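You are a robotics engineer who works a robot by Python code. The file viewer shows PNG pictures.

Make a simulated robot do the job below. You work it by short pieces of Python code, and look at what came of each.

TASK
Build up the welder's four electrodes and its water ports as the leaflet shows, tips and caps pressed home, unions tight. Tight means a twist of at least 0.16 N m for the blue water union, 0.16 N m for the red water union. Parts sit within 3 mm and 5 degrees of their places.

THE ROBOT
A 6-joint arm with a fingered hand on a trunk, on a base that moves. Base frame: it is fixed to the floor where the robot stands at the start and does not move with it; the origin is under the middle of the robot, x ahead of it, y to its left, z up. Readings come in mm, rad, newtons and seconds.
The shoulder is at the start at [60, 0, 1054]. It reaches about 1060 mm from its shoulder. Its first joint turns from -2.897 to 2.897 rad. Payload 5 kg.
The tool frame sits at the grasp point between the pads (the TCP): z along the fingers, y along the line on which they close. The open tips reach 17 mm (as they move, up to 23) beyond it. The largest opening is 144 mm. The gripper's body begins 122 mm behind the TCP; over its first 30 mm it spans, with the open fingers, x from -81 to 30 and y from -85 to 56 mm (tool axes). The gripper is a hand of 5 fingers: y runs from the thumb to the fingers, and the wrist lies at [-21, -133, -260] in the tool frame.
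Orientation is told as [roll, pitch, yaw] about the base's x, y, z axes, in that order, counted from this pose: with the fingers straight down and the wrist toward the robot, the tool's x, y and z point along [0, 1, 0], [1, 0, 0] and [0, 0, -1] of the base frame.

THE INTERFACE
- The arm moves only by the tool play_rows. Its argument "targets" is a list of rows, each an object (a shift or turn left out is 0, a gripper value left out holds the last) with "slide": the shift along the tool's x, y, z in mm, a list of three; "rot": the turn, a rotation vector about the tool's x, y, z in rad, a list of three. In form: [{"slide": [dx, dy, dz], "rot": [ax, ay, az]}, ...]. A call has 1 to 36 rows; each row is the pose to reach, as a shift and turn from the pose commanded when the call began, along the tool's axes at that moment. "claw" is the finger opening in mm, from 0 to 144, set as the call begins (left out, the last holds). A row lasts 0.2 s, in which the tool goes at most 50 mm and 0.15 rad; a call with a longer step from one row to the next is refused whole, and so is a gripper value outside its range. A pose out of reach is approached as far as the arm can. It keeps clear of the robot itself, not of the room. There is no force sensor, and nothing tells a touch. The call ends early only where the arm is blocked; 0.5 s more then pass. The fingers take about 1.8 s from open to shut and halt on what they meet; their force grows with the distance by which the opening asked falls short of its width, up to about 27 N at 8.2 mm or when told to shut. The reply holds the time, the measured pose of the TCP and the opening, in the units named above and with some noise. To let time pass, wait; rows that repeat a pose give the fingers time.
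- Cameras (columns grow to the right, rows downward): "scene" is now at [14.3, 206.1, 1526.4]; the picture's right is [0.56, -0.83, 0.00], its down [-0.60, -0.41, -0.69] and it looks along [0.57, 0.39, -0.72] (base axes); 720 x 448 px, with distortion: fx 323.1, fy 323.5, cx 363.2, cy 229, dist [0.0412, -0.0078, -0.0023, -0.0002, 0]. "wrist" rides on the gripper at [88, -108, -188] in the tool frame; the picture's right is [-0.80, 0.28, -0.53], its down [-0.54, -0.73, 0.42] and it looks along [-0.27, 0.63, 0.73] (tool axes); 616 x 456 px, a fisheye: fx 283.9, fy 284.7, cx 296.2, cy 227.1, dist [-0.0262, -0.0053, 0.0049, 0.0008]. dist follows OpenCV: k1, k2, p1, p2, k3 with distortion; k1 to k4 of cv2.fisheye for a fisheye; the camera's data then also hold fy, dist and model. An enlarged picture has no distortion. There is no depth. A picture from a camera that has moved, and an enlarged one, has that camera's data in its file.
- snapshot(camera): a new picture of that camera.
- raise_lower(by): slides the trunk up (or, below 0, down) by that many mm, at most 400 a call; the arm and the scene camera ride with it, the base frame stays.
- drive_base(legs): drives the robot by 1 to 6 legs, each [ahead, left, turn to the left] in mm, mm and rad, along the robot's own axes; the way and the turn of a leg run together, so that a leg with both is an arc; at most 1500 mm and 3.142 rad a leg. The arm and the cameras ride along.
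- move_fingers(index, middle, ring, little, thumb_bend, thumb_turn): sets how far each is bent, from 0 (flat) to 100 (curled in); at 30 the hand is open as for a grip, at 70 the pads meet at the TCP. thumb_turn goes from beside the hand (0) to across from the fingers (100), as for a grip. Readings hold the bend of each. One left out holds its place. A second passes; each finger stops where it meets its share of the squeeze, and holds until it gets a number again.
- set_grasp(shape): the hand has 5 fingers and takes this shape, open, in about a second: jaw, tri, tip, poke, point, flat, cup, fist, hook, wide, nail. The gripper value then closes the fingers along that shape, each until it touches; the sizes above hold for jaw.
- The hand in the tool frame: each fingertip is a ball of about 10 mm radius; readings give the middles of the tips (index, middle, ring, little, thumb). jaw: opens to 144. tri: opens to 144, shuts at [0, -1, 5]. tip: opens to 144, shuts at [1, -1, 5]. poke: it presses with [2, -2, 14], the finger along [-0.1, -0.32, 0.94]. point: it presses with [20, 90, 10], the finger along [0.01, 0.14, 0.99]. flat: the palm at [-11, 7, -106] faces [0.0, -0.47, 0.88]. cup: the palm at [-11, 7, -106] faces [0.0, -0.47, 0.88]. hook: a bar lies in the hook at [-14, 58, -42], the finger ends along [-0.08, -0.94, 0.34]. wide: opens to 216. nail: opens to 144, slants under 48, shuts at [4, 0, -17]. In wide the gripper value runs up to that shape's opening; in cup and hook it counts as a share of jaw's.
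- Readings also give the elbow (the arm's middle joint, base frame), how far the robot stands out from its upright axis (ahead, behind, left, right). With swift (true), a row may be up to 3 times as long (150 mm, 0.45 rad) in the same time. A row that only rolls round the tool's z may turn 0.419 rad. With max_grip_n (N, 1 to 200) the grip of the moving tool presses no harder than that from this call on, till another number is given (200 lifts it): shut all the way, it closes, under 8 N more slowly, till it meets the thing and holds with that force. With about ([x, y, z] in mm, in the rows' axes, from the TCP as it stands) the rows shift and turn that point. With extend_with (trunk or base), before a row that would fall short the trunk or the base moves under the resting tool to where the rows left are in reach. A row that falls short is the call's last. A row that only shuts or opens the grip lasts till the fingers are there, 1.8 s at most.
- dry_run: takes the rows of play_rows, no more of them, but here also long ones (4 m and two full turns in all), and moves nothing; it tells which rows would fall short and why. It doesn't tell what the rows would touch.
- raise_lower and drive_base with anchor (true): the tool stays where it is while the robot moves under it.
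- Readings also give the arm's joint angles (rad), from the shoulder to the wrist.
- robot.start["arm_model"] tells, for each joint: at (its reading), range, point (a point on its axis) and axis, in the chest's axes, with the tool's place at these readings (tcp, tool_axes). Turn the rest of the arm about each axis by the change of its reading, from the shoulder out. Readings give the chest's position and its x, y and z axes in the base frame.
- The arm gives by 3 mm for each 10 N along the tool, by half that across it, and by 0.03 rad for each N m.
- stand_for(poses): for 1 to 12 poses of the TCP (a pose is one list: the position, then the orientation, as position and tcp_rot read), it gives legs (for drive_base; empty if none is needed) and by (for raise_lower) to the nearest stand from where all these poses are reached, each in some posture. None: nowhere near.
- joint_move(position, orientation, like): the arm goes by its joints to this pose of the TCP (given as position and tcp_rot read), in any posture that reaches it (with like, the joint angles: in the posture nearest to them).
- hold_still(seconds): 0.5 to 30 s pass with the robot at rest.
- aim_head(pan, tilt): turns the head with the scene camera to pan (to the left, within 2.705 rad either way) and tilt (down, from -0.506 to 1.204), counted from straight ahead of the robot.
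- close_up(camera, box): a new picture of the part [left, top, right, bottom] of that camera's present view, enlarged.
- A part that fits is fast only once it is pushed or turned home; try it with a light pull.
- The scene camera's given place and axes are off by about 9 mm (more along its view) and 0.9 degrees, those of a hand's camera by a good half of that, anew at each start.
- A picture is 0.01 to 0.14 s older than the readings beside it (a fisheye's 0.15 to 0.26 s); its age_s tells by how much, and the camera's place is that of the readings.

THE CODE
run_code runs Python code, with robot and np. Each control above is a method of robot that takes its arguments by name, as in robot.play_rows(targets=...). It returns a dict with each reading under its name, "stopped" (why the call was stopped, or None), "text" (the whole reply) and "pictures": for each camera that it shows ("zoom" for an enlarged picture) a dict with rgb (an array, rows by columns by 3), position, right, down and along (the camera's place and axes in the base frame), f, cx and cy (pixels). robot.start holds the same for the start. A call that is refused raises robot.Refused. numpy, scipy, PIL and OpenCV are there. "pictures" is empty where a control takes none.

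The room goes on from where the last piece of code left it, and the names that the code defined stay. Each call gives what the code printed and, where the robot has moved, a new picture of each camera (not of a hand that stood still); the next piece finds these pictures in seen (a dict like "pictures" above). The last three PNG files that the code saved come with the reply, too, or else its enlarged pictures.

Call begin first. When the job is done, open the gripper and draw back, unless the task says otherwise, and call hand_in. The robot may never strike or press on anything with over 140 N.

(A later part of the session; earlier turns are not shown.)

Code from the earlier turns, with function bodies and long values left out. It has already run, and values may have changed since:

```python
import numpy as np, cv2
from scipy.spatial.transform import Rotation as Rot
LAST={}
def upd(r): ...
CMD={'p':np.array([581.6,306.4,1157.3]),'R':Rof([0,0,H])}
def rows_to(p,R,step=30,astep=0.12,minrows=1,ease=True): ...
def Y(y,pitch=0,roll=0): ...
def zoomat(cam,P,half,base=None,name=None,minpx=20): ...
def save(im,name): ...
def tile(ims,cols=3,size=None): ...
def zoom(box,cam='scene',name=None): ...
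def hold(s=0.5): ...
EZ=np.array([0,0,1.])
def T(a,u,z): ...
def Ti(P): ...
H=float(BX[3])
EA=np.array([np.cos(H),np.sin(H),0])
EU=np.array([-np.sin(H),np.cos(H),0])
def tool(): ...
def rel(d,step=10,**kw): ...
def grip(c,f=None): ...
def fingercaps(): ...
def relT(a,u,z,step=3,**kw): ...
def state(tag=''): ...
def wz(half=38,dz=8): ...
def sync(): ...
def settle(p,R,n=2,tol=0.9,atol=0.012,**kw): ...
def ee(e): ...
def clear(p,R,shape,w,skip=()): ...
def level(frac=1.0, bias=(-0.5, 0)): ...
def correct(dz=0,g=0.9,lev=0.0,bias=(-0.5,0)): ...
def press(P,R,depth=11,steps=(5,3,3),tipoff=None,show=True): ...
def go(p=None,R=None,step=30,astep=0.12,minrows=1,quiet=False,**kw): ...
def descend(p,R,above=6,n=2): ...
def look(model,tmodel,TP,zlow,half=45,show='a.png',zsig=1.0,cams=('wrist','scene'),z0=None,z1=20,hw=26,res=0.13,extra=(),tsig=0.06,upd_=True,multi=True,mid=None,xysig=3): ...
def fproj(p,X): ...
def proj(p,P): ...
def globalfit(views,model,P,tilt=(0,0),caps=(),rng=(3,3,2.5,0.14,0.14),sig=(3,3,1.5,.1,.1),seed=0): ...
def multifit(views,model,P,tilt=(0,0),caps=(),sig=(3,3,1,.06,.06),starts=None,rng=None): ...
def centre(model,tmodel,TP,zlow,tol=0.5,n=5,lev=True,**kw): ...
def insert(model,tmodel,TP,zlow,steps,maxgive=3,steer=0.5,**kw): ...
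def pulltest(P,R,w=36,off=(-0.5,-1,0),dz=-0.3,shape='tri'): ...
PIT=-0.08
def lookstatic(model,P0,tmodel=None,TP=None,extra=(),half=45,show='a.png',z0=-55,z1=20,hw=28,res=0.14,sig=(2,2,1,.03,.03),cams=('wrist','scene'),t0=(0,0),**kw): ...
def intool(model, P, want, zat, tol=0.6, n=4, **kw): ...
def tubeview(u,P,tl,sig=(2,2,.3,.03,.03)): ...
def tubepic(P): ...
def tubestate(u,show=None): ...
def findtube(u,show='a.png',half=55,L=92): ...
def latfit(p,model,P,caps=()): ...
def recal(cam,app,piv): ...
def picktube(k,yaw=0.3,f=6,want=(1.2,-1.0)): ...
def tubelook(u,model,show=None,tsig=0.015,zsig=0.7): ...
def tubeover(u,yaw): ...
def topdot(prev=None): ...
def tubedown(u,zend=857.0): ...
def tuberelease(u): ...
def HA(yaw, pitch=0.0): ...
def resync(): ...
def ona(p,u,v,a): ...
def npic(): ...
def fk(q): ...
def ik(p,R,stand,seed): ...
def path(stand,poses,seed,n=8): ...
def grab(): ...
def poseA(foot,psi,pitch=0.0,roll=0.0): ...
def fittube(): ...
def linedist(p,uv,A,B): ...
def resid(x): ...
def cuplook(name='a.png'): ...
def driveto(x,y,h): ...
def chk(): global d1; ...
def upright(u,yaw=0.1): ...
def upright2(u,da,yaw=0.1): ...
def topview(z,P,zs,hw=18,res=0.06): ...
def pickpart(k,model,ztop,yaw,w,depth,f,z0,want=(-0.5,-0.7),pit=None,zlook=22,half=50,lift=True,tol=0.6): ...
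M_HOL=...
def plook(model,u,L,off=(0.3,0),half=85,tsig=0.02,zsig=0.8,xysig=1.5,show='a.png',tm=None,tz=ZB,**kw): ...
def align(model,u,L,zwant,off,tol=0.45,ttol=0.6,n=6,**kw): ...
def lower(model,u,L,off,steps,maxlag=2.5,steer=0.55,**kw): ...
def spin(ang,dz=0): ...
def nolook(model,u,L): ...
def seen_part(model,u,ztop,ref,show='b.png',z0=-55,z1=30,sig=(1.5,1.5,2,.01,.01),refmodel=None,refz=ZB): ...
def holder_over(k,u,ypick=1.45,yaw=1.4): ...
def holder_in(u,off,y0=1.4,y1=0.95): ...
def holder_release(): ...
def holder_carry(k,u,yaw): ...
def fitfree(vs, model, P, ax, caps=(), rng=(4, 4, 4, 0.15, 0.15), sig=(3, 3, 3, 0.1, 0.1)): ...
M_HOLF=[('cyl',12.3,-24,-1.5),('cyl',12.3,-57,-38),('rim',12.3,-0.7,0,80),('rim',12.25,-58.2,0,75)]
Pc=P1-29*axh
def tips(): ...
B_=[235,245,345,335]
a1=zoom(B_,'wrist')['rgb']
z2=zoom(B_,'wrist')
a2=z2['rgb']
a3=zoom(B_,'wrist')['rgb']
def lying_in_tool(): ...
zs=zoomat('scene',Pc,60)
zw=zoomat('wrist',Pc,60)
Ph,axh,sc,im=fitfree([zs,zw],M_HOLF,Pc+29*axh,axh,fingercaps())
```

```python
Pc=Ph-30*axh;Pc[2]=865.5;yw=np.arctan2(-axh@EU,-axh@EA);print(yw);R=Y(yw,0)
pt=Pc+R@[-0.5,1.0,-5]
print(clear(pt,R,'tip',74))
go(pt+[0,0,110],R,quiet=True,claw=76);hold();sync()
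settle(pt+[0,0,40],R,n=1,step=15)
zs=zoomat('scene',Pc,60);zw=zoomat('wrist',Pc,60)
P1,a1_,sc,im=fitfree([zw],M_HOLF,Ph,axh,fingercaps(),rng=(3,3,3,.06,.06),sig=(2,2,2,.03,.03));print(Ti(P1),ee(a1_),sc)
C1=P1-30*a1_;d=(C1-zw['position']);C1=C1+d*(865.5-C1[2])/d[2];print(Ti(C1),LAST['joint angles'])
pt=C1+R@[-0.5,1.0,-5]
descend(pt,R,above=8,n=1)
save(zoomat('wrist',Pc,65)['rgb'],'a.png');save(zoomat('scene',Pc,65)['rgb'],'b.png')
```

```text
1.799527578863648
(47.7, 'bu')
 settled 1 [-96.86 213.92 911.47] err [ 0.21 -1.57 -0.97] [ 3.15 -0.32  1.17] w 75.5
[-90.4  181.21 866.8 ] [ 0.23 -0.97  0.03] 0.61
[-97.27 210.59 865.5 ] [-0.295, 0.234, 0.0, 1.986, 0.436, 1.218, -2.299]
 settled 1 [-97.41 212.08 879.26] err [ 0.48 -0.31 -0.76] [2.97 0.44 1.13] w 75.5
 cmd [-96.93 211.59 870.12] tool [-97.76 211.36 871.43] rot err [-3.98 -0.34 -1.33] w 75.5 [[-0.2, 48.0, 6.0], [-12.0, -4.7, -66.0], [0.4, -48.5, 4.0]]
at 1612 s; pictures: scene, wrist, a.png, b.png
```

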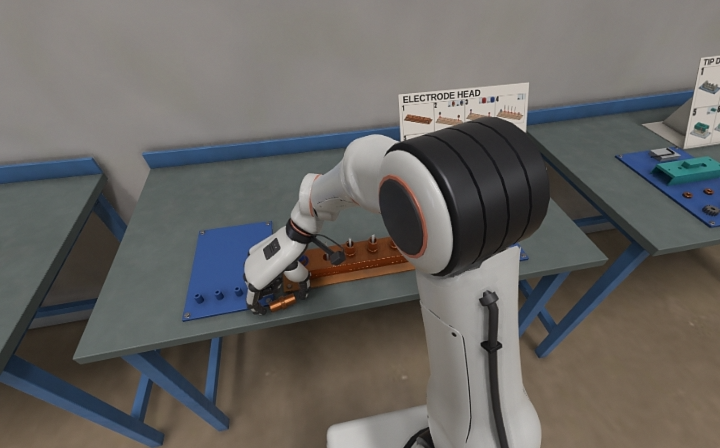

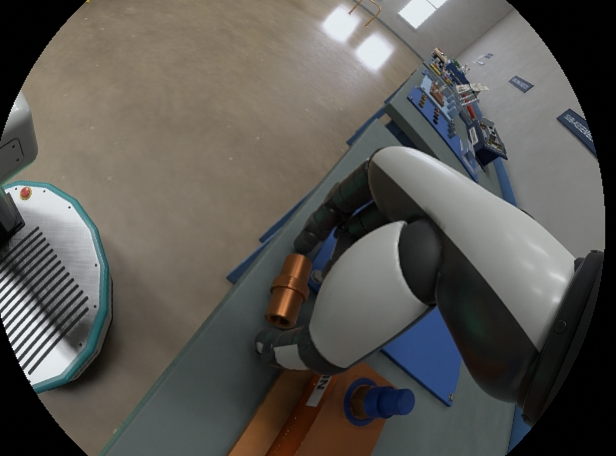

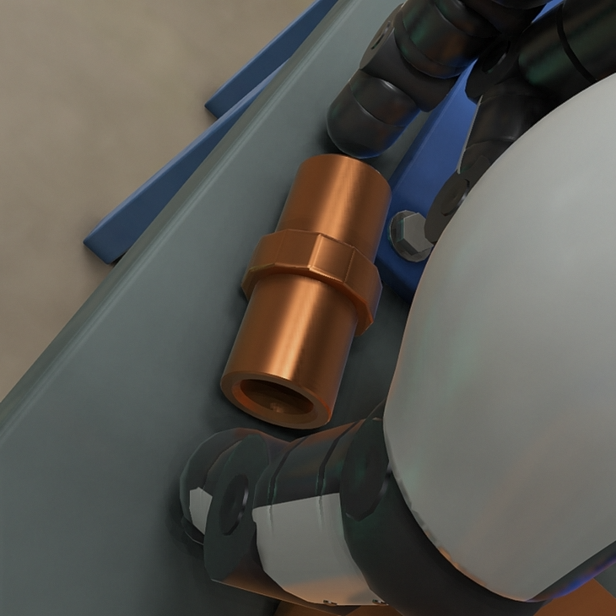

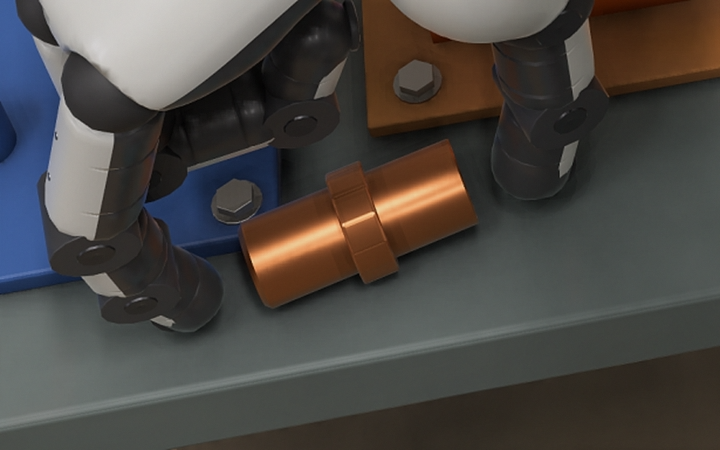

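```python
B2=[245,235,345,355]
relT(0,0,-1);grip(45,22);a1=zoom(B2,'wrist')['rgb'];s1=zoomat('scene',Pc,55)['rgb']
relT(-0.5,0,6,step=2);hold();state();a2=zoom(B2,'wrist')['rgb']
relT(0,0,6,step=2);hold(1.5);state();a3=zoom(B2,'wrist')['rgb']
save(tile([a1,a2,a3],3,450),'a.png');save(tile([s1,zoomat('scene',Pc,55)['rgb']],2,400),'b.png')
```

```text
grip 50.1 [57.0, 100.0, 100.0, 100.0, 55.0, 100.0] [[0.5, 33.2, 5.2], [-11.6, -5.5, -81.5], [-0.4, -34.2, 2.9]] None
 cmd [-97.43 211.59 875.12] tool [-98.93 210.2  874.99] rot err [-3.95  0.77 -0.96] w 49.2 [[-0.4, 34.3, 5.6], [-12.6, -4.0, -82.4], [-0.8, -34.8, 4.1]]
 cmd [-97.43 211.59 881.12] tool [-99.14 211.38 880.91] rot err [-3.51  0.41 -1.59] w 49.2 [[0.0, 33.0, 5.2], [-12.6, -4.0, -82.4], [-0.8, -34.8, 4.1]]
at 1619 s; pictures: scene, wrist, a.png, b.png
```

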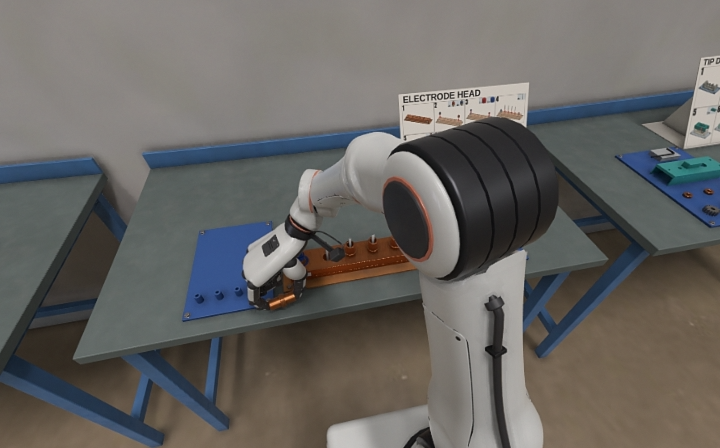

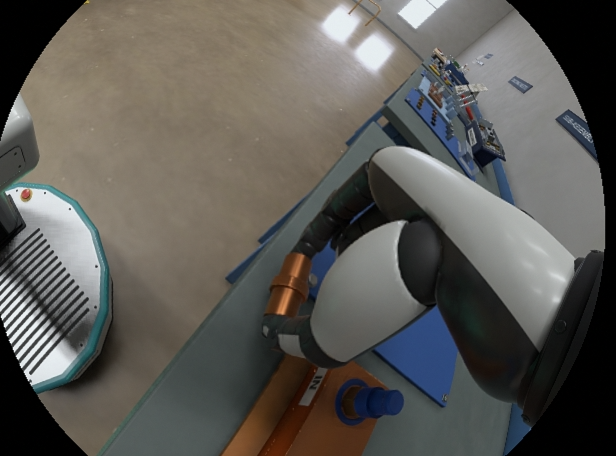

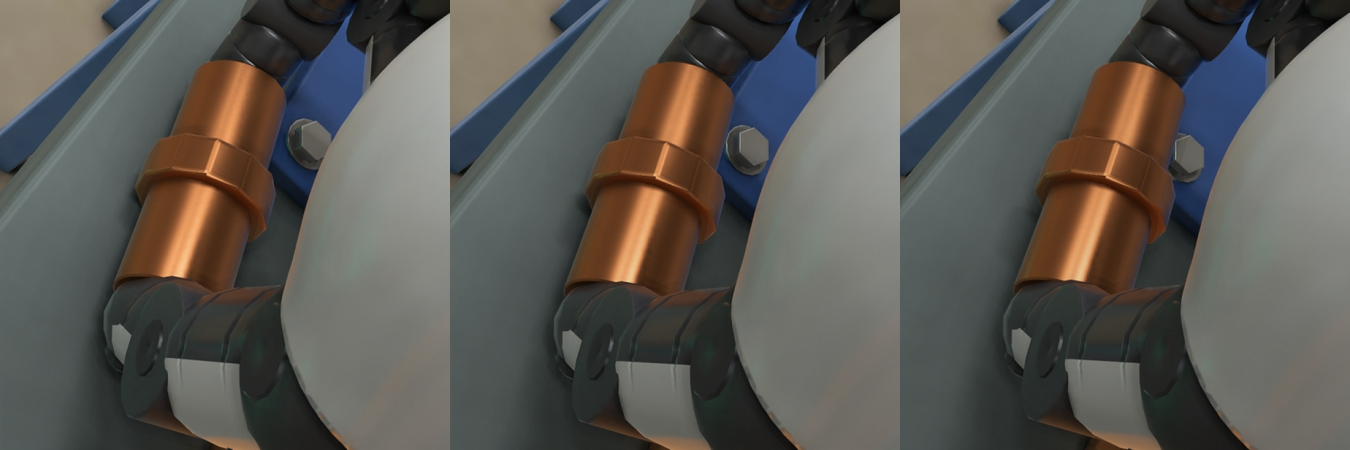

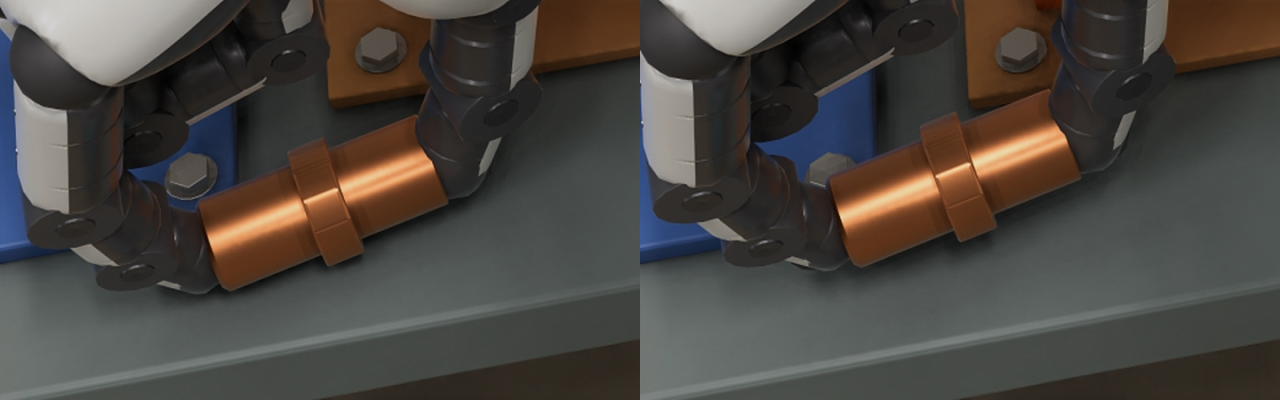

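```python
def RY(yaw,th): return Y(yaw)@Rot.from_rotvec([0,-np.radians(th),0]).as_matrix()
stand=(*Ti(np.array(LAST['chest position']))[:2],LAST['robot x, y, heading'][2]-H,LAST['chest position'][2]);qn=LAST['joint angles']
for spot in ((60,320),(110,300)):
  for yaw in (0,0.5,1.0,1.5):
    qa,e,_=path(stand,[(CMD['p'],CMD['R']),(T(*spot,950),RY(yaw,0))],qn,n=10)
    out=[]
    for th,z in ((55,872),(45,872),(-35,905),(-45,905)):
        q,e,pts=path(stand,[(T(*spot,950),RY(yaw,0)),(T(*spot,z),RY(yaw,th))],qa,n=8);out.append(f'{th}: {np.round(q[[0,1,3,4,5,6]],2)} e{e:.2f}')
    print(spot,yaw,*out,sep='\n   ')
```

```text
(60, 320)
   0
   55: [-0.94  1.04  1.02 -1.63  1.8   0.35] e0.00
   45: [-0.91  0.91  1.18 -1.48  1.61  0.54] e0.00
   -35: [-0.44  0.34  2.04  1.97  0.21 -1.37] e0.00
   -45: [-0.38  0.38  2.09  2.11  0.47 -1.59] e0.00
(60, 320)
   0.5
   55: [-0.96  0.72  1.61 -1.74  1.22  0.71] e0.00
   45: [-0.91  0.64  1.67 -1.6   1.04  0.77] e0.00
   -35: [-0.3   0.51  1.77  1.08  0.75 -1.2 ] e0.00
   -45: [-0.24  0.58  1.75  1.17  0.93 -1.31] e0.00
(60, 320)
   1.0
   55: [-0.86  0.5   2.01 -2.26  0.79  1.14] e0.00
   45: [-0.8   0.45  1.99 -2.1   0.55  1.16] e0.00
   -35: [-0.26  0.77  1.34  0.62  1.31 -1.41] e0.00
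   -45: [-0.23  0.88  1.23  0.62  1.49 -1.42] e0.00
(60, 320)
   1.5
   55: [-0.62  0.4   2.18  2.87  0.62 -4.41] e0.00
   45: [-0.58  0.38  2.1   2.57  0.38 -3.92] e0.00
   -35: [-0.31  1.15  0.65  0.16  1.99 -1.73] e0.00
   -45: [-0.29  1.43  0.21  0.05  2.34 -1.7 ] e0.02
(110, 300)
   0
   55: [-0.87  1.1   0.91 -1.64  1.76  0.3 ] e0.00
   45: [-0.84  0.97  1.07 -1.48  1.57  0.48] e0.00
   -35: [-0.37  0.43  1.91  1.62  0.26 -1.09] e0.00
   -45: [-0.31  0.46  1.95  1.89  0.49 -1.42] e0.00
(110, 300)
   0.5
   55: [-0.87  0.76  1.55 -1.75  1.15  0.68] e0.00
   45: [-0.82  0.68  1.59 -1.6   0.97  0.73] e0.00
   -35: [-0.24  0.61  1.61  0.97  0.83 -1.15] e0.00
   -45: [-0.19  0.68  1.58  1.05  0.99 -1.24] e0.00
(110, 300)
   1.0
   55: [-0.76  0.54  1.94 -2.32  0.71  1.17] e0.00
   45: [-0.7   0.5   1.91 -2.15  0.46  1.17] e0.00
   -35: [-0.22  0.9   1.1   0.53  1.42 -1.38] e0.00
   -45: [-0.19  1.03  0.96  0.53  1.61 -1.38] e0.00
(110, 300)
   1.5
   55: [-0.52  0.46  2.08  2.69  0.59 -4.27] e0.00
   45: [-0.49  0.44  1.99  2.29  0.38 -3.7 ] e0.00
   -35: [-0.26  1.39  0.21  0.05  2.2  -1.73] e0.06
   -45: [-0.24  1.43  0.21  0.07  2.29 -1.7 ] e0.13
at 1619 s; pictures: none, as the robot has not moved
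```

```python
relT(0,0,36,step=8);go(T(-60,262,917),None,step=15,quiet=True);go(T(85,320,917),Y(1.5),step=18,quiet=True);hold();state()
a1=zoom(B2,'wrist')['rgb']
go(T(85,320,892),None,step=8,quiet=True)
rows=rows_to(T(85,320,892),Y(0.5-np.pi/2),20,0.1,1);print(robot.dry_run(targets=rows)['text'])
go(T(85,320,892),Y(0.2),astep=0.09,quiet=True);go(T(85,320,892),Y(0.5-np.pi/2),astep=0.09,quiet=True);hold();sync();state()
a2=zoom(B2,'wrist')['rgb']
settle(T(85,320,880),Y(0.5-np.pi/2),n=1,step=3)
save(tile([a1,a2],2,450),'a.png');print(LAST['joint angles'])
```

```text
cmd [ 85. 320. 917.] tool [ 84.77 320.87 916.24] rot err [-1.41 -1.32  3.89] w 49.2 [[0.0, 33.0, 5.2], [-12.6, -4.0, -82.4], [-0.6, -35.1, 3.8]]
every row is in reach
fingertips at the last pose, as now bent (base frame): [[632.0, 773.0, 886.0], [599.0, 794.0, 974.0], [580.0, 780.0, 984.0], [566.0, 771.0, 991.0], [587.0, 824.0, 887.0]]
 cmd [ 83.54 319.24 890.64] tool [ 83.54 319.24 890.64] rot err [-7.14 -1.7   3.12] w 49.6 [[0.0, 33.0, 5.2], [-12.6, -4.0, -82.4], [0.1, -35.5, 3.6]]
 settled 0 [ 84.93 320.69 880.48] err [ 0.21 -0.66 -0.48] [ 7.1   1.33 -3.36] w 49.6
[-0.768, 0.846, 0.0, 1.108, -1.152, 1.695, 1.484]
at 1635 s; pictures: scene, wrist, a.png
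```

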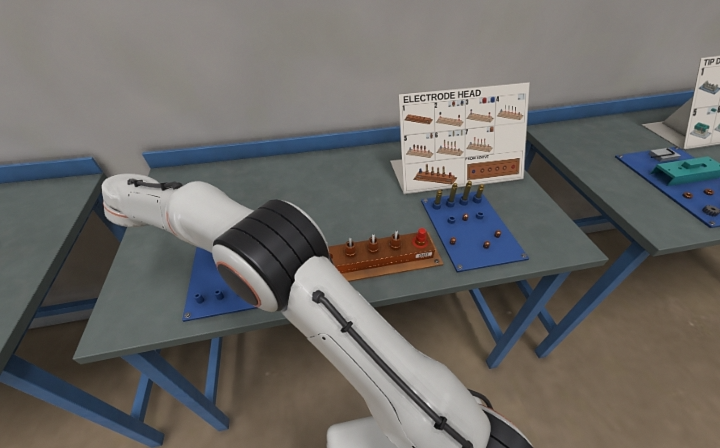

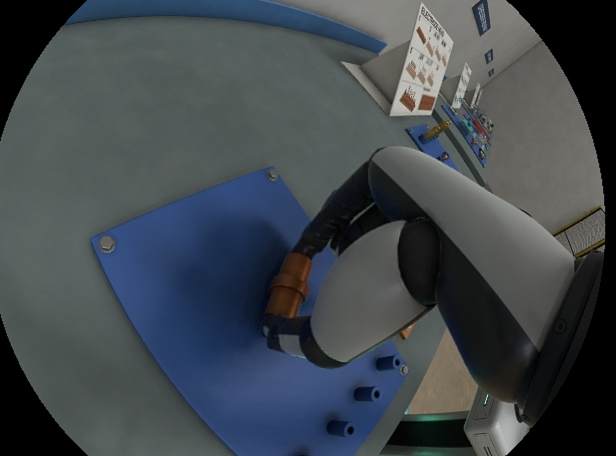

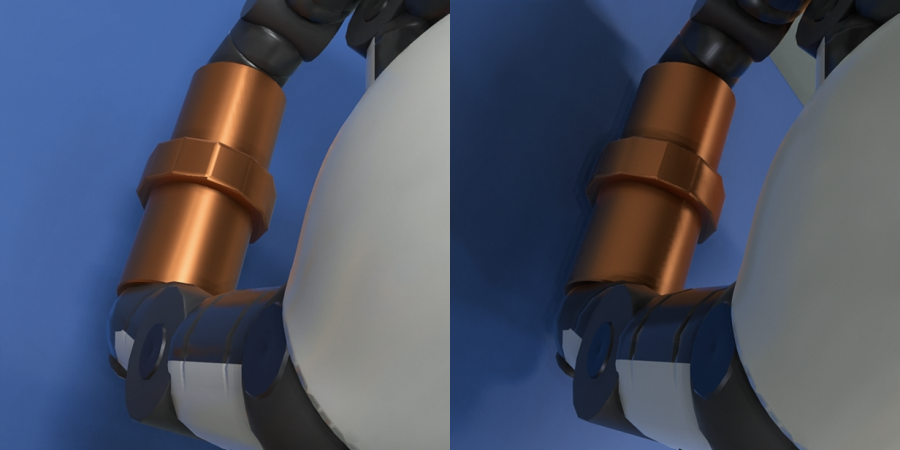

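```python
relT(0,0,-5.5,step=1.5);hold();state()
grip(58);grip(74);relT(0,0,30,step=6);relT(0,0,50,step=15)
go(T(85,320,960),Y(0.3),quiet=True,claw=42);go(T(120,340,965),Y(1.3),quiet=True);hold();sync()
axh=Y(0.5)[:,0].copy();Pc=T(85,320,871)
zs=zoomat('scene',Pc,60);zw=zoomat('wrist',Pc,60)
Ph,axh,sc,im=fitfree([zs,zw],M_HOLF,Pc+30*axh,axh,fingercaps(),rng=(6,6,6,.15,.15));print(Ti(Ph),ee(axh),sc,Ti(Ph-30*axh));save(im,'a.png')
```

```text
cmd [ 84.93 320.69 874.98] tool [ 85.65 320.53 875.55] rot err [-8.26 -2.15  4.48] w 49.4 [[0.0, 33.0, 5.2], [-12.6, -4.0, -82.4], [0.1, -35.5, 3.6]]
 grip 58.4 [55.0, 100.0, 100.0, 100.0, 52.0, 100.0] [[0.5, 36.7, 5.0], [-12.6, -4.0, -82.4], [-0.8, -39.5, 3.4]] None
 grip 76.6 [48.0, 93.0, 95.0, 96.0, 50.0, 100.0] [[0.2, 49.8, 5.2], [-12.3, -6.1, -67.2], [0.2, -53.4, 4.7]] None
[ 68.58 348.98 872.83] [-0.49  0.87 -0.  ] 0.51 [ 83.21 322.79 872.91]
at 1649 s; pictures: scene, wrist, a.png
```

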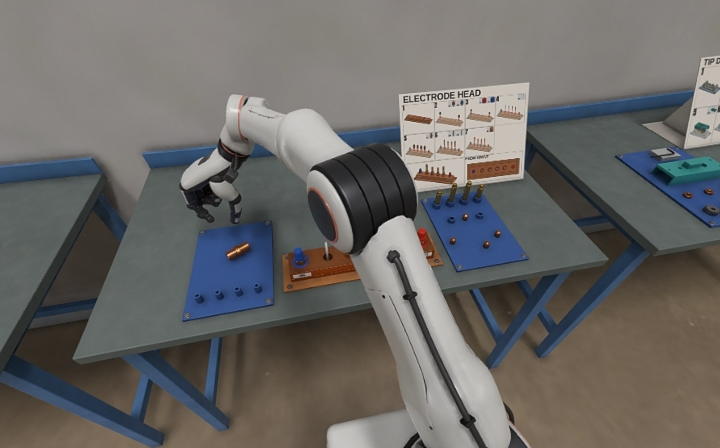

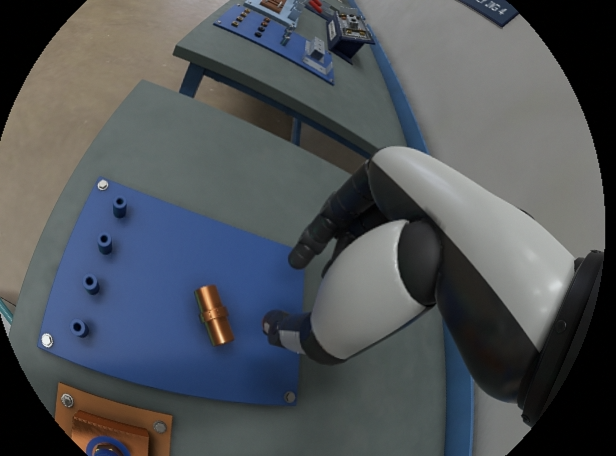

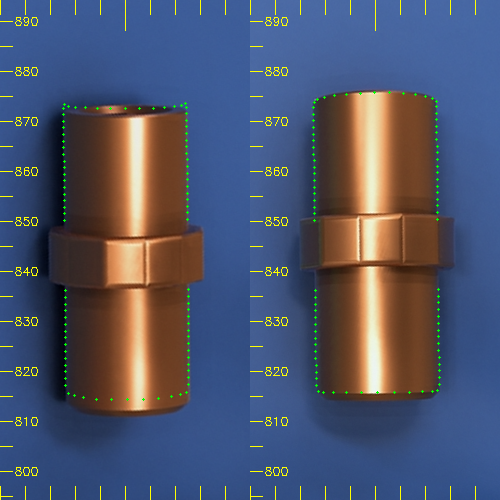

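```python
axh[2]=0;axh/=np.linalg.norm(axh);Ph[2]=871.2;yw=np.arctan2(-axh@EA,axh@EU);print(yw)
G=Ph-13*axh;R=RY(yw,45);BC=np.array([0.3,-0.8,4.8])
pt=G-R@BC
go(pt+[0,0,90],RY(yw,0),quiet=True);go(pt+[0,0,70],R,quiet=True);hold();sync();print(LAST['joint angles'])
settle(pt+[0,0,28],R,n=1,step=12)
def refit():
    zw=zoomat('wrist',Ph-25*axh,55)
    P1,a1_,sc,im=fitfree([zw],M_HOLF+[('rim',11.95,0,110,180),('rim',9.7,0,110,180),('rim',8.3,-1.5,110,180)],Ph,axh,fingercaps(),rng=(4,4,4,.04,.04),sig=(3,3,3,.01,.01));
    d=(P1-zw['position']);P2=P1+d*(871.2-P1[2])/d[2];tp_,tR=tool();print(Ti(P1),Ti(P2),ee(a1_),sc,'G in tool',tR.T@(P1-13*axh-tp_),tR.T@(P2-13*axh-tp_));return P1,P2,im
P1,P2,im=refit();save(im,'a.png')
```

```text
0.5093540991562566
[-0.904, 0.579, 0.0, 1.541, -1.478, 1.1, 0.524]
 settled 1 [ 74.15 342.24 903.48] err [ 0.22 -1.43 -0.67] [-1.28  0.97  1.38] w 40.2
[ 67.11 350.06 872.88] [ 70.01 348.31 871.2 ] [-0.49  0.87 -0.01] 0.57 G in tool [19.69 -2.38 23.58] [18.79 -0.69 26.85]
at 1656 s; pictures: scene, wrist, a.png
```

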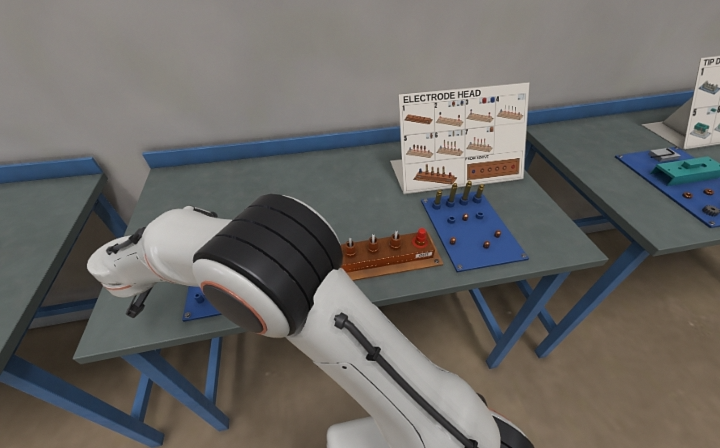

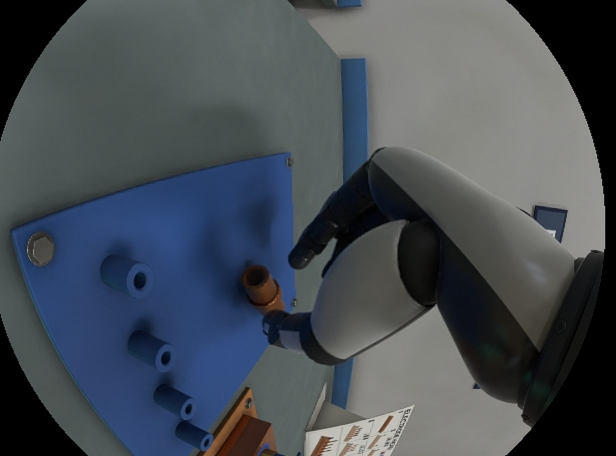

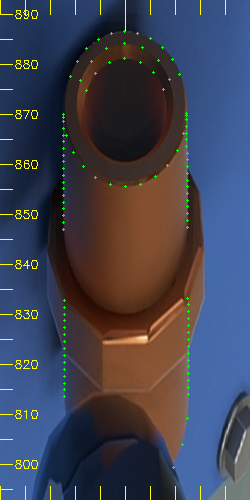

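```python
Ph=P2.copy();G=Ph-13*axh;pt=G-R@BC-[0,0,0.6]
descend(pt,R,above=7,n=1)
P1,P2,im=refit();save(im,'a.png');save(wz(45),'b.png');print(tips())
```

```text
settled 0 [ 74.77 340.42 880.87] err [ 0.78 -0.13  0.34] [-0.96  1.27  0.59] w 40.2
 cmd [ 75.28 340.21 874.21] tool [ 76.71 340.74 873.71] rot err [-1.33 -0.37 -1.53] w 40.2 [[0.2, 31.6, 6.1], [-12.1, -4.5, -67.1], [0.5, -32.4, 4.4]]
[ 67.03 349.27 871.76] [ 68.34 348.47 871.2 ] [-0.49  0.87 -0.01] 0.58 G in tool [ 0.8  -4.29  1.97] [ 0.25 -3.53  3.32]
[[0.2, 31.6, 6.1], [-12.1, -4.5, -67.1], [0.5, -32.4, 4.4]]
at 1659 s; pictures: scene, wrist, a.png, b.png
```

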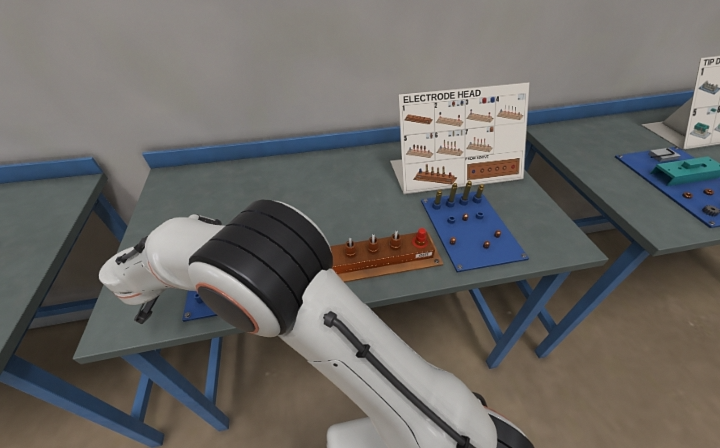

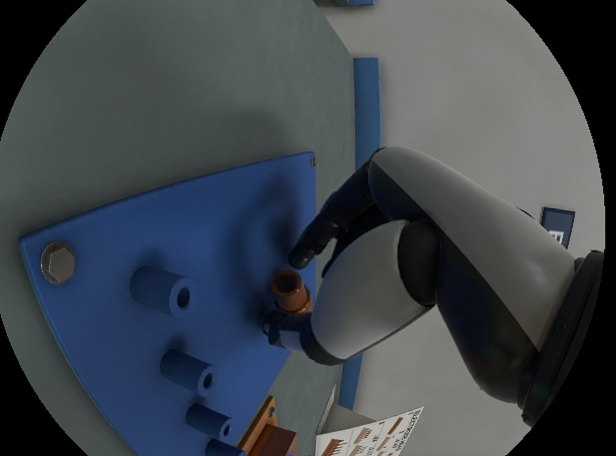

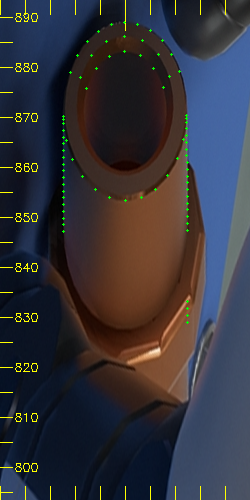

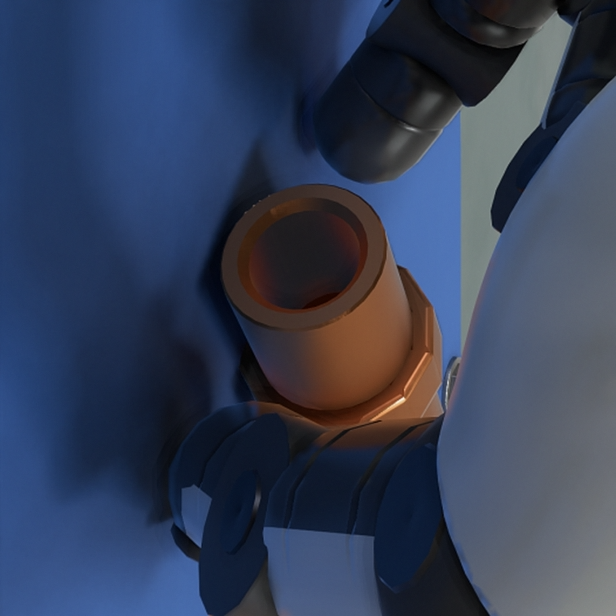

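```python
rel(R@[0,-2.0,0],quiet=True);hold()
B3=[245,245,335,335]
a0=zoom(B3,'wrist')['rgb'];grip(16,200);hold(1.0);a1=zoom(B3,'wrist')['rgb'];state()
tp_,tR=tool();ft=np.array(LAST['fingertips']);yc=(ft[0,1]+ft[4,1])/2
Gw=tp_+tR@np.array([0.3,yc,3.5]);Gw[2]=871.2
PIV=Gw-47*axh-[0,0,12.3]      # lower edge of the bottom end
CMD0=(CMD['p'].copy(),CMD['R'].copy());rax=np.cross(axh,EZ)
def tipto(a0_,a1_,lift=1.0,stepdeg=3.0):
    rows=[];p0,R0=CMD['p'].copy(),CMD['R'].copy()
    for a in np.linspace(a0_,a1_,int(np.ceil(abs(a1_-a0_)/stepdeg))+1)[1:]:
        Q=Rot.from_rotvec(rax*np.radians(a)).as_matrix();p=PIV+Q@(CMD0[0]-PIV)+[0,0,lift-2.7*min(1,a/12)];Rr=Q@CMD0[1]
        rows.append({'slide':list(R0.T@(p-p0)),'rot':list(Rot.from_matrix(R0.T@Rr).as_rotvec())})
    r=upd(robot.play_rows(targets=rows));print(r['stopped']);CMD['p'],CMD['R']=p,Rr;hold();state();print(LAST['joint angles'])
tipto(0,15,lift=2.0);a2=zoom(B3,'wrist')['rgb']
save(tile([a0,a1,a2],3,450),'a.png')
```

```text
grip 23.5 [65.0, 98.0, 99.0, 100.0, 64.0, 100.0] [[1.6, 20.2, 4.5], [-11.6, -5.0, -76.2], [0.6, -21.3, 4.3]] None
 cmd [ 73.53 339.24 874.21] tool [ 76.17 340.75 873.93] rot err [-1.97  0.75 -1.4 ] w 23.4 [[0.1, 19.0, 5.5], [-12.0, -2.9, -83.6], [0.6, -21.3, 4.3]]
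None
 cmd [ 76.28 334.32 885.73] tool [ 78.35 335.4  885.44] rot err [-5.68  1.45  2.72] w 22.1 [[1.4, 19.4, 5.5], [-12.0, -2.9, -83.6], [0.3, -20.4, 4.3]]
[-0.805, 0.562, 0.0, 1.639, -1.297, 0.778, 0.702]
at 1664 s; pictures: scene, wrist, a.png
```

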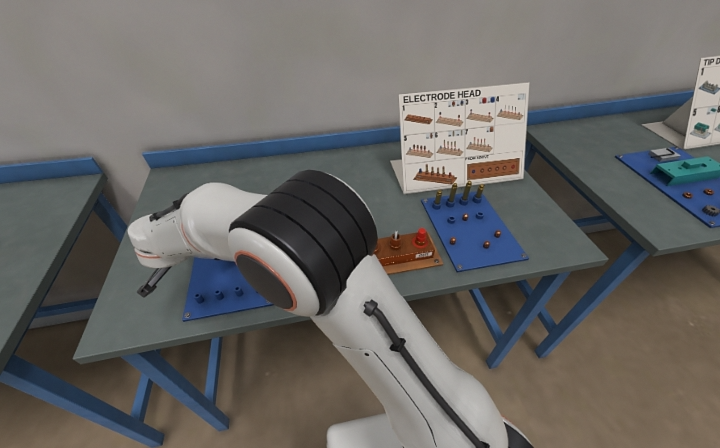

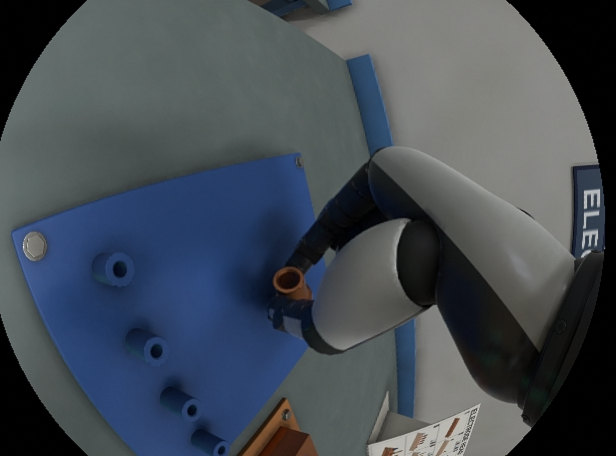

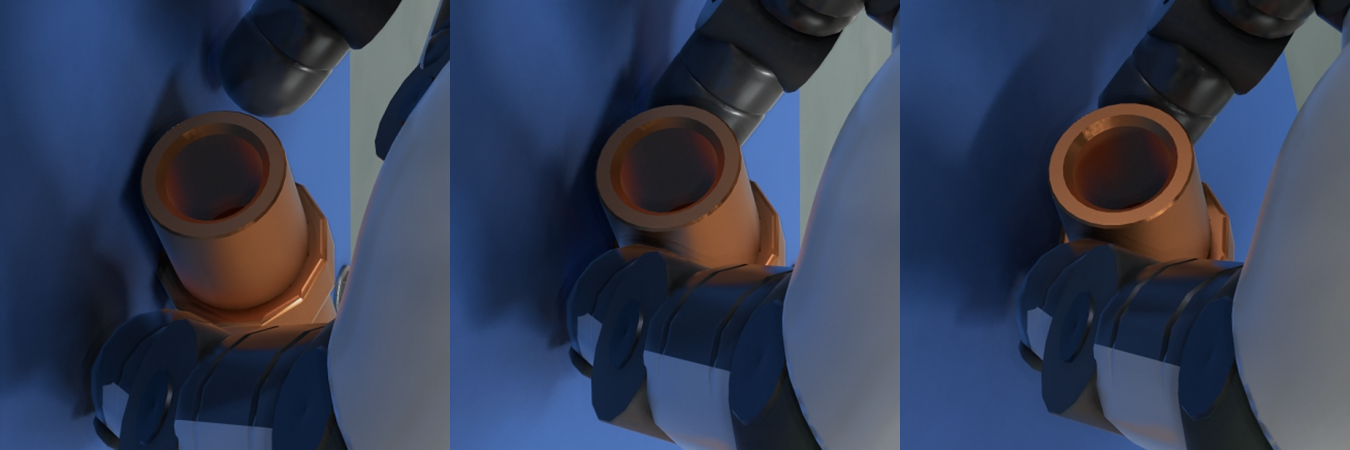

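```python
M_F2=[('cyl',12.3,-24,-1.5),('cyl',12.3,-57,-40),('rim',12.3,-0.7,0,80),('rim',11.95,0,100,180),('rim',9.7,0,0,180),('rim',8.3,-1.5,110,180),('rim',12.25,-58.2,0,75)]
AXT=[np.array([np.cos(np.radians(45)),0,-np.sin(np.radians(45))])]
def pinched(cams=('wrist',)):
    tp_,tR=tool();ax=tR@AXT[0];Pg=tp_+tR@np.array([0.5,-0.6,4.0])+13*ax
    vs=[zoomat(c,Pg-25*ax,55) for c in cams]
    P1,a1_,sc,im=fitfree(vs,M_F2,Pg,ax,fingercaps(),rng=(3,3,3,.25,.25),sig=(1.5,1.5,1.5,.2,.2))
    AXT[0]=tR.T@a1_;el=np.degrees(np.arcsin(a1_[2]));B=P1-60*a1_
    print(' top',Ti(P1),'axis',ee(a1_),'elev',round(el,1),'side',round(np.degrees(a1_@rax),1),'lowest z',round(B[2]-11.5*np.cos(np.radians(el)),1),'G in tool',tR.T@(P1-13*a1_-tp_),sc,tips());return P1,a1_,im
P1,a1_,im1=pinched()
tipto(15,50,lift=2.0);P1,a1_,im2=pinched()
save(tile([im1,im2]),'a.png');save(zoom(B3,'wrist')['rgb'],'b.png')
```

```text
top [ 73.27 344.84 886.35] axis [-0.42  0.87  0.26] elev 15.0 side 3.4 lowest z 859.7 G in tool [-0.33 -0.58  3.04] 0.62 [[1.4, 19.4, 5.5], [-12.0, -2.9, -83.6], [0.3, -20.4, 4.3]]
None
 cmd [ 87.82 313.65 905.75] tool [ 88.82 315.47 905.09] rot err [-7.27  3.87 -2.81] w 22.1 [[1.4, 19.4, 5.5], [-12.0, -2.9, -83.6], [0.3, -20.4, 4.3]]
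[-0.489, 0.452, 0.0, 1.696, 0.138, 0.422, -0.309]
 top [ 85.46 322.41 911.46] axis [-0.28  0.55  0.78] elev 51.6 side 1.3 lowest z 857.3 G in tool [-0.68  0.19  3.78] 0.65 [[1.4, 19.4, 5.5], [-12.0, -2.9, -83.6], [0.3, -20.4, 4.3]]
at 1667 s; pictures: scene, wrist, a.png, b.png
```

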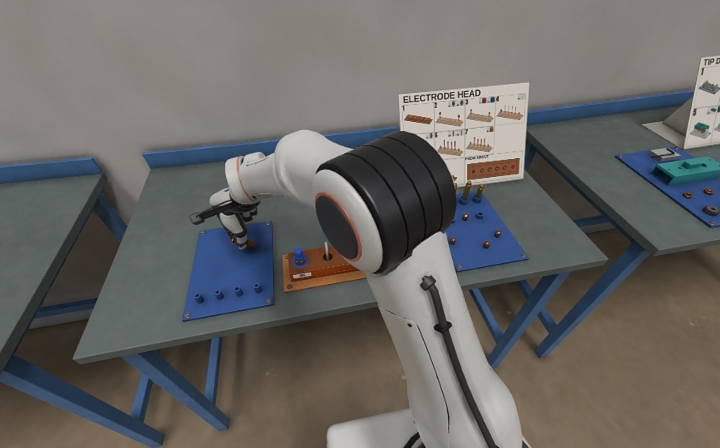

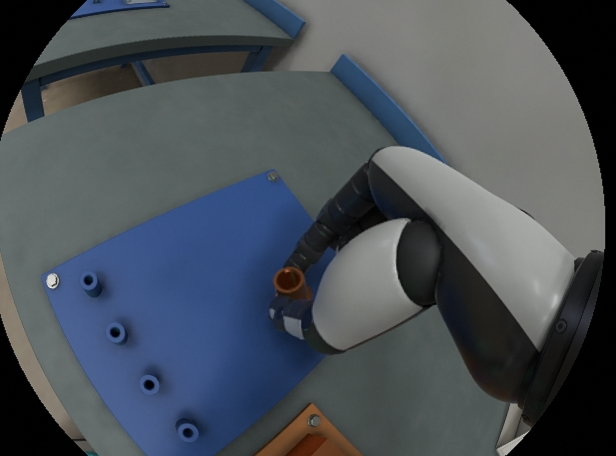

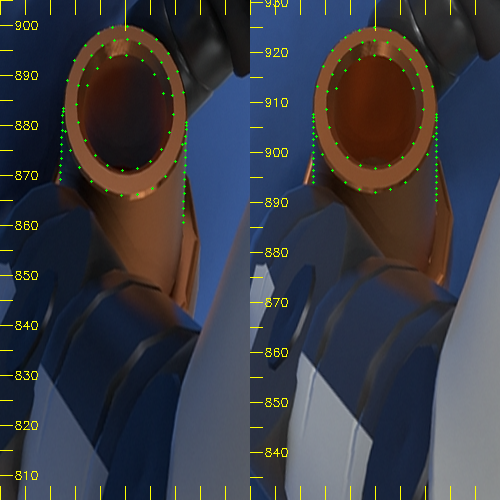

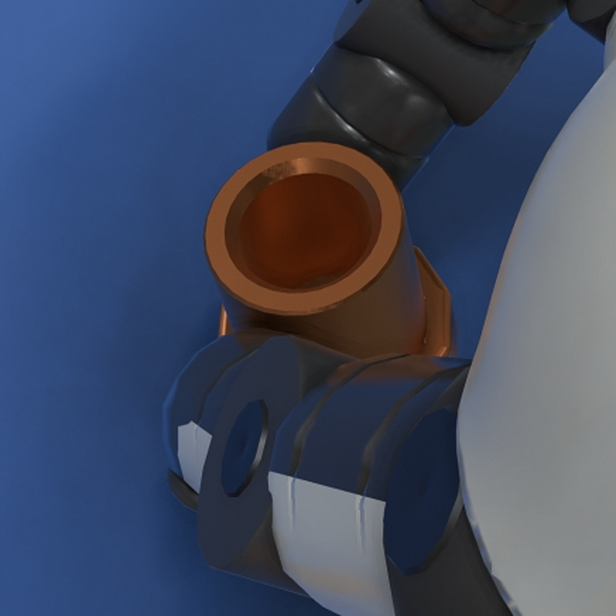

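```python
tipto(50,88,lift=2.5,stepdeg=2.5);P1,a1_,im2=pinched(('wrist','scene'))
save(im2,'a.png');save(zoomat('scene',P1-[0,0,30],70)['rgb'],'b.png')
```

```text
None
 cmd [104.16 284.4  908.43] tool [106.36 286.49 907.48] rot err [-0.37 -0.01 -4.02] w 22.2 [[1.4, 19.4, 5.5], [-12.0, -2.9, -83.6], [0.3, -20.4, 4.3]]
[-0.175, 0.648, 0.0, 1.602, 1.018, 0.986, -1.244]
 top [104.45 286.07 920.61] axis [0.04 0.03 1.  ] elev 87.3 side 2.6 lowest z 860.1 G in tool [ 0.44 -2.48  0.21] 0.45 [[1.4, 19.4, 5.5], [-12.0, -2.9, -83.6], [0.3, -20.4, 4.3]]
at 1671 s; pictures: scene, wrist, a.png, b.png
```

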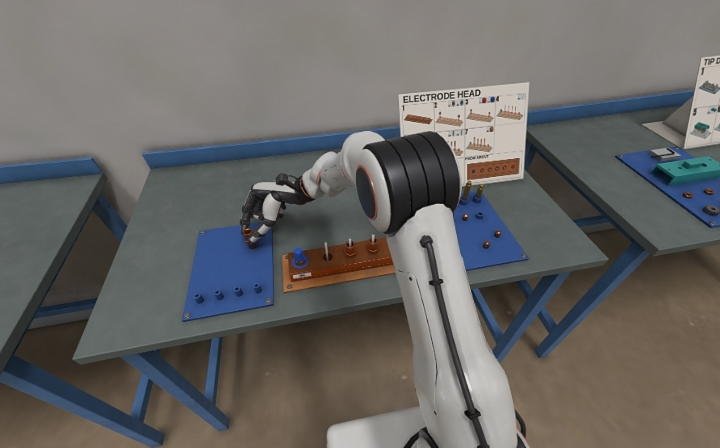

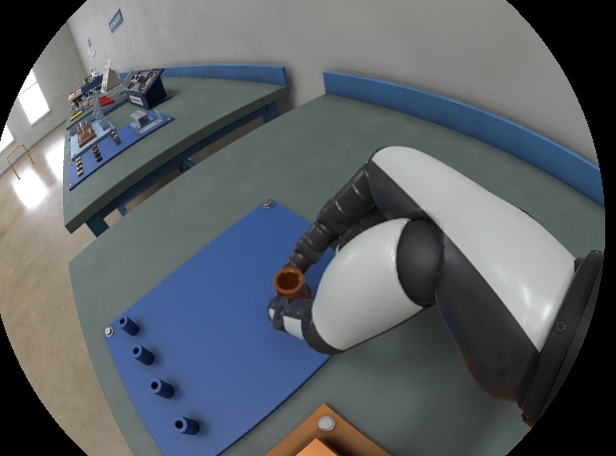

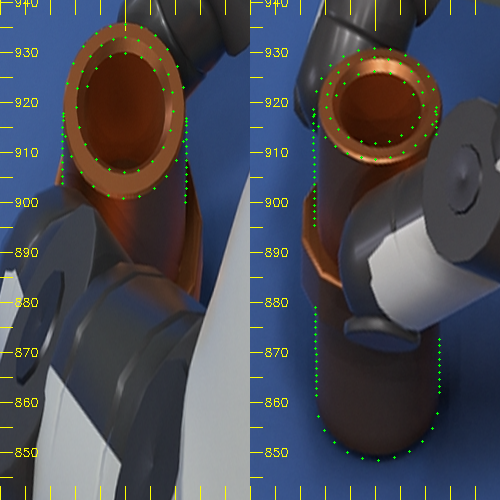

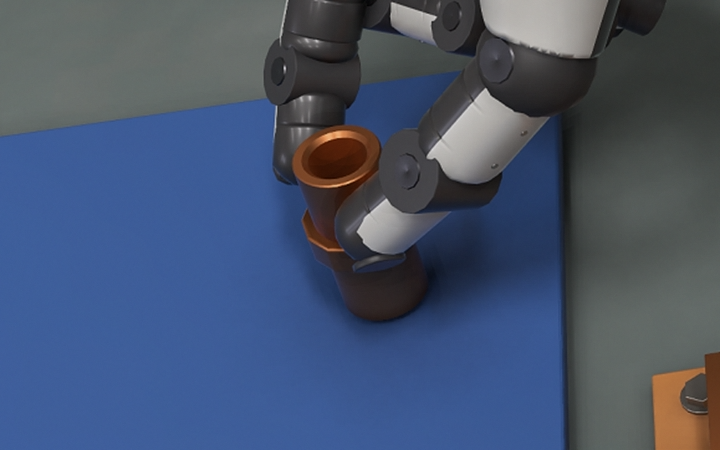

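```python
relT(0,0,-3,step=1);hold();state()
grip(27);grip(44);hold(1.0)
relT(0,0,35,step=6);relT(0,0,45,step=15)
go(T(104,287,1000),Y(0.8,0),quiet=True);upd(robot.set_grasp(shape='tri'));go(T(104,287,1000),Y(1.45,PIT),quiet=True,claw=42);hold();sync()
P,tl=lookstatic(M_HOL,T(105,287,916),sig=(4,4,1,.01,.01),z0=-75,z1=22,half=55)
```

```text
cmd [104.16 284.4  905.43] tool [107.33 285.37 907.07] rot err [ 2.23 -1.34 -3.49] w 22.0 [[2.2, 19.1, 5.2], [-12.0, -2.9, -83.6], [0.9, -19.3, 3.6]]
 grip 29.0 [64.0, 100.0, 100.0, 100.0, 63.0, 100.0] [[1.8, 21.7, 4.8], [-12.0, -2.9, -83.6], [0.4, -23.0, 4.0]] None
 grip 45.2 [57.0, 93.0, 95.0, 96.0, 57.0, 100.0] [[-0.6, 33.2, 6.4], [-11.9, -4.5, -67.2], [0.4, -33.2, 3.8]] None
 
 part [104.46 285.44 918.99] tilt [0.29 0.28] [(181, 228), (110, 228), np.float64(0.47)]
at 1684 s; pictures: scene, wrist, a.png
```

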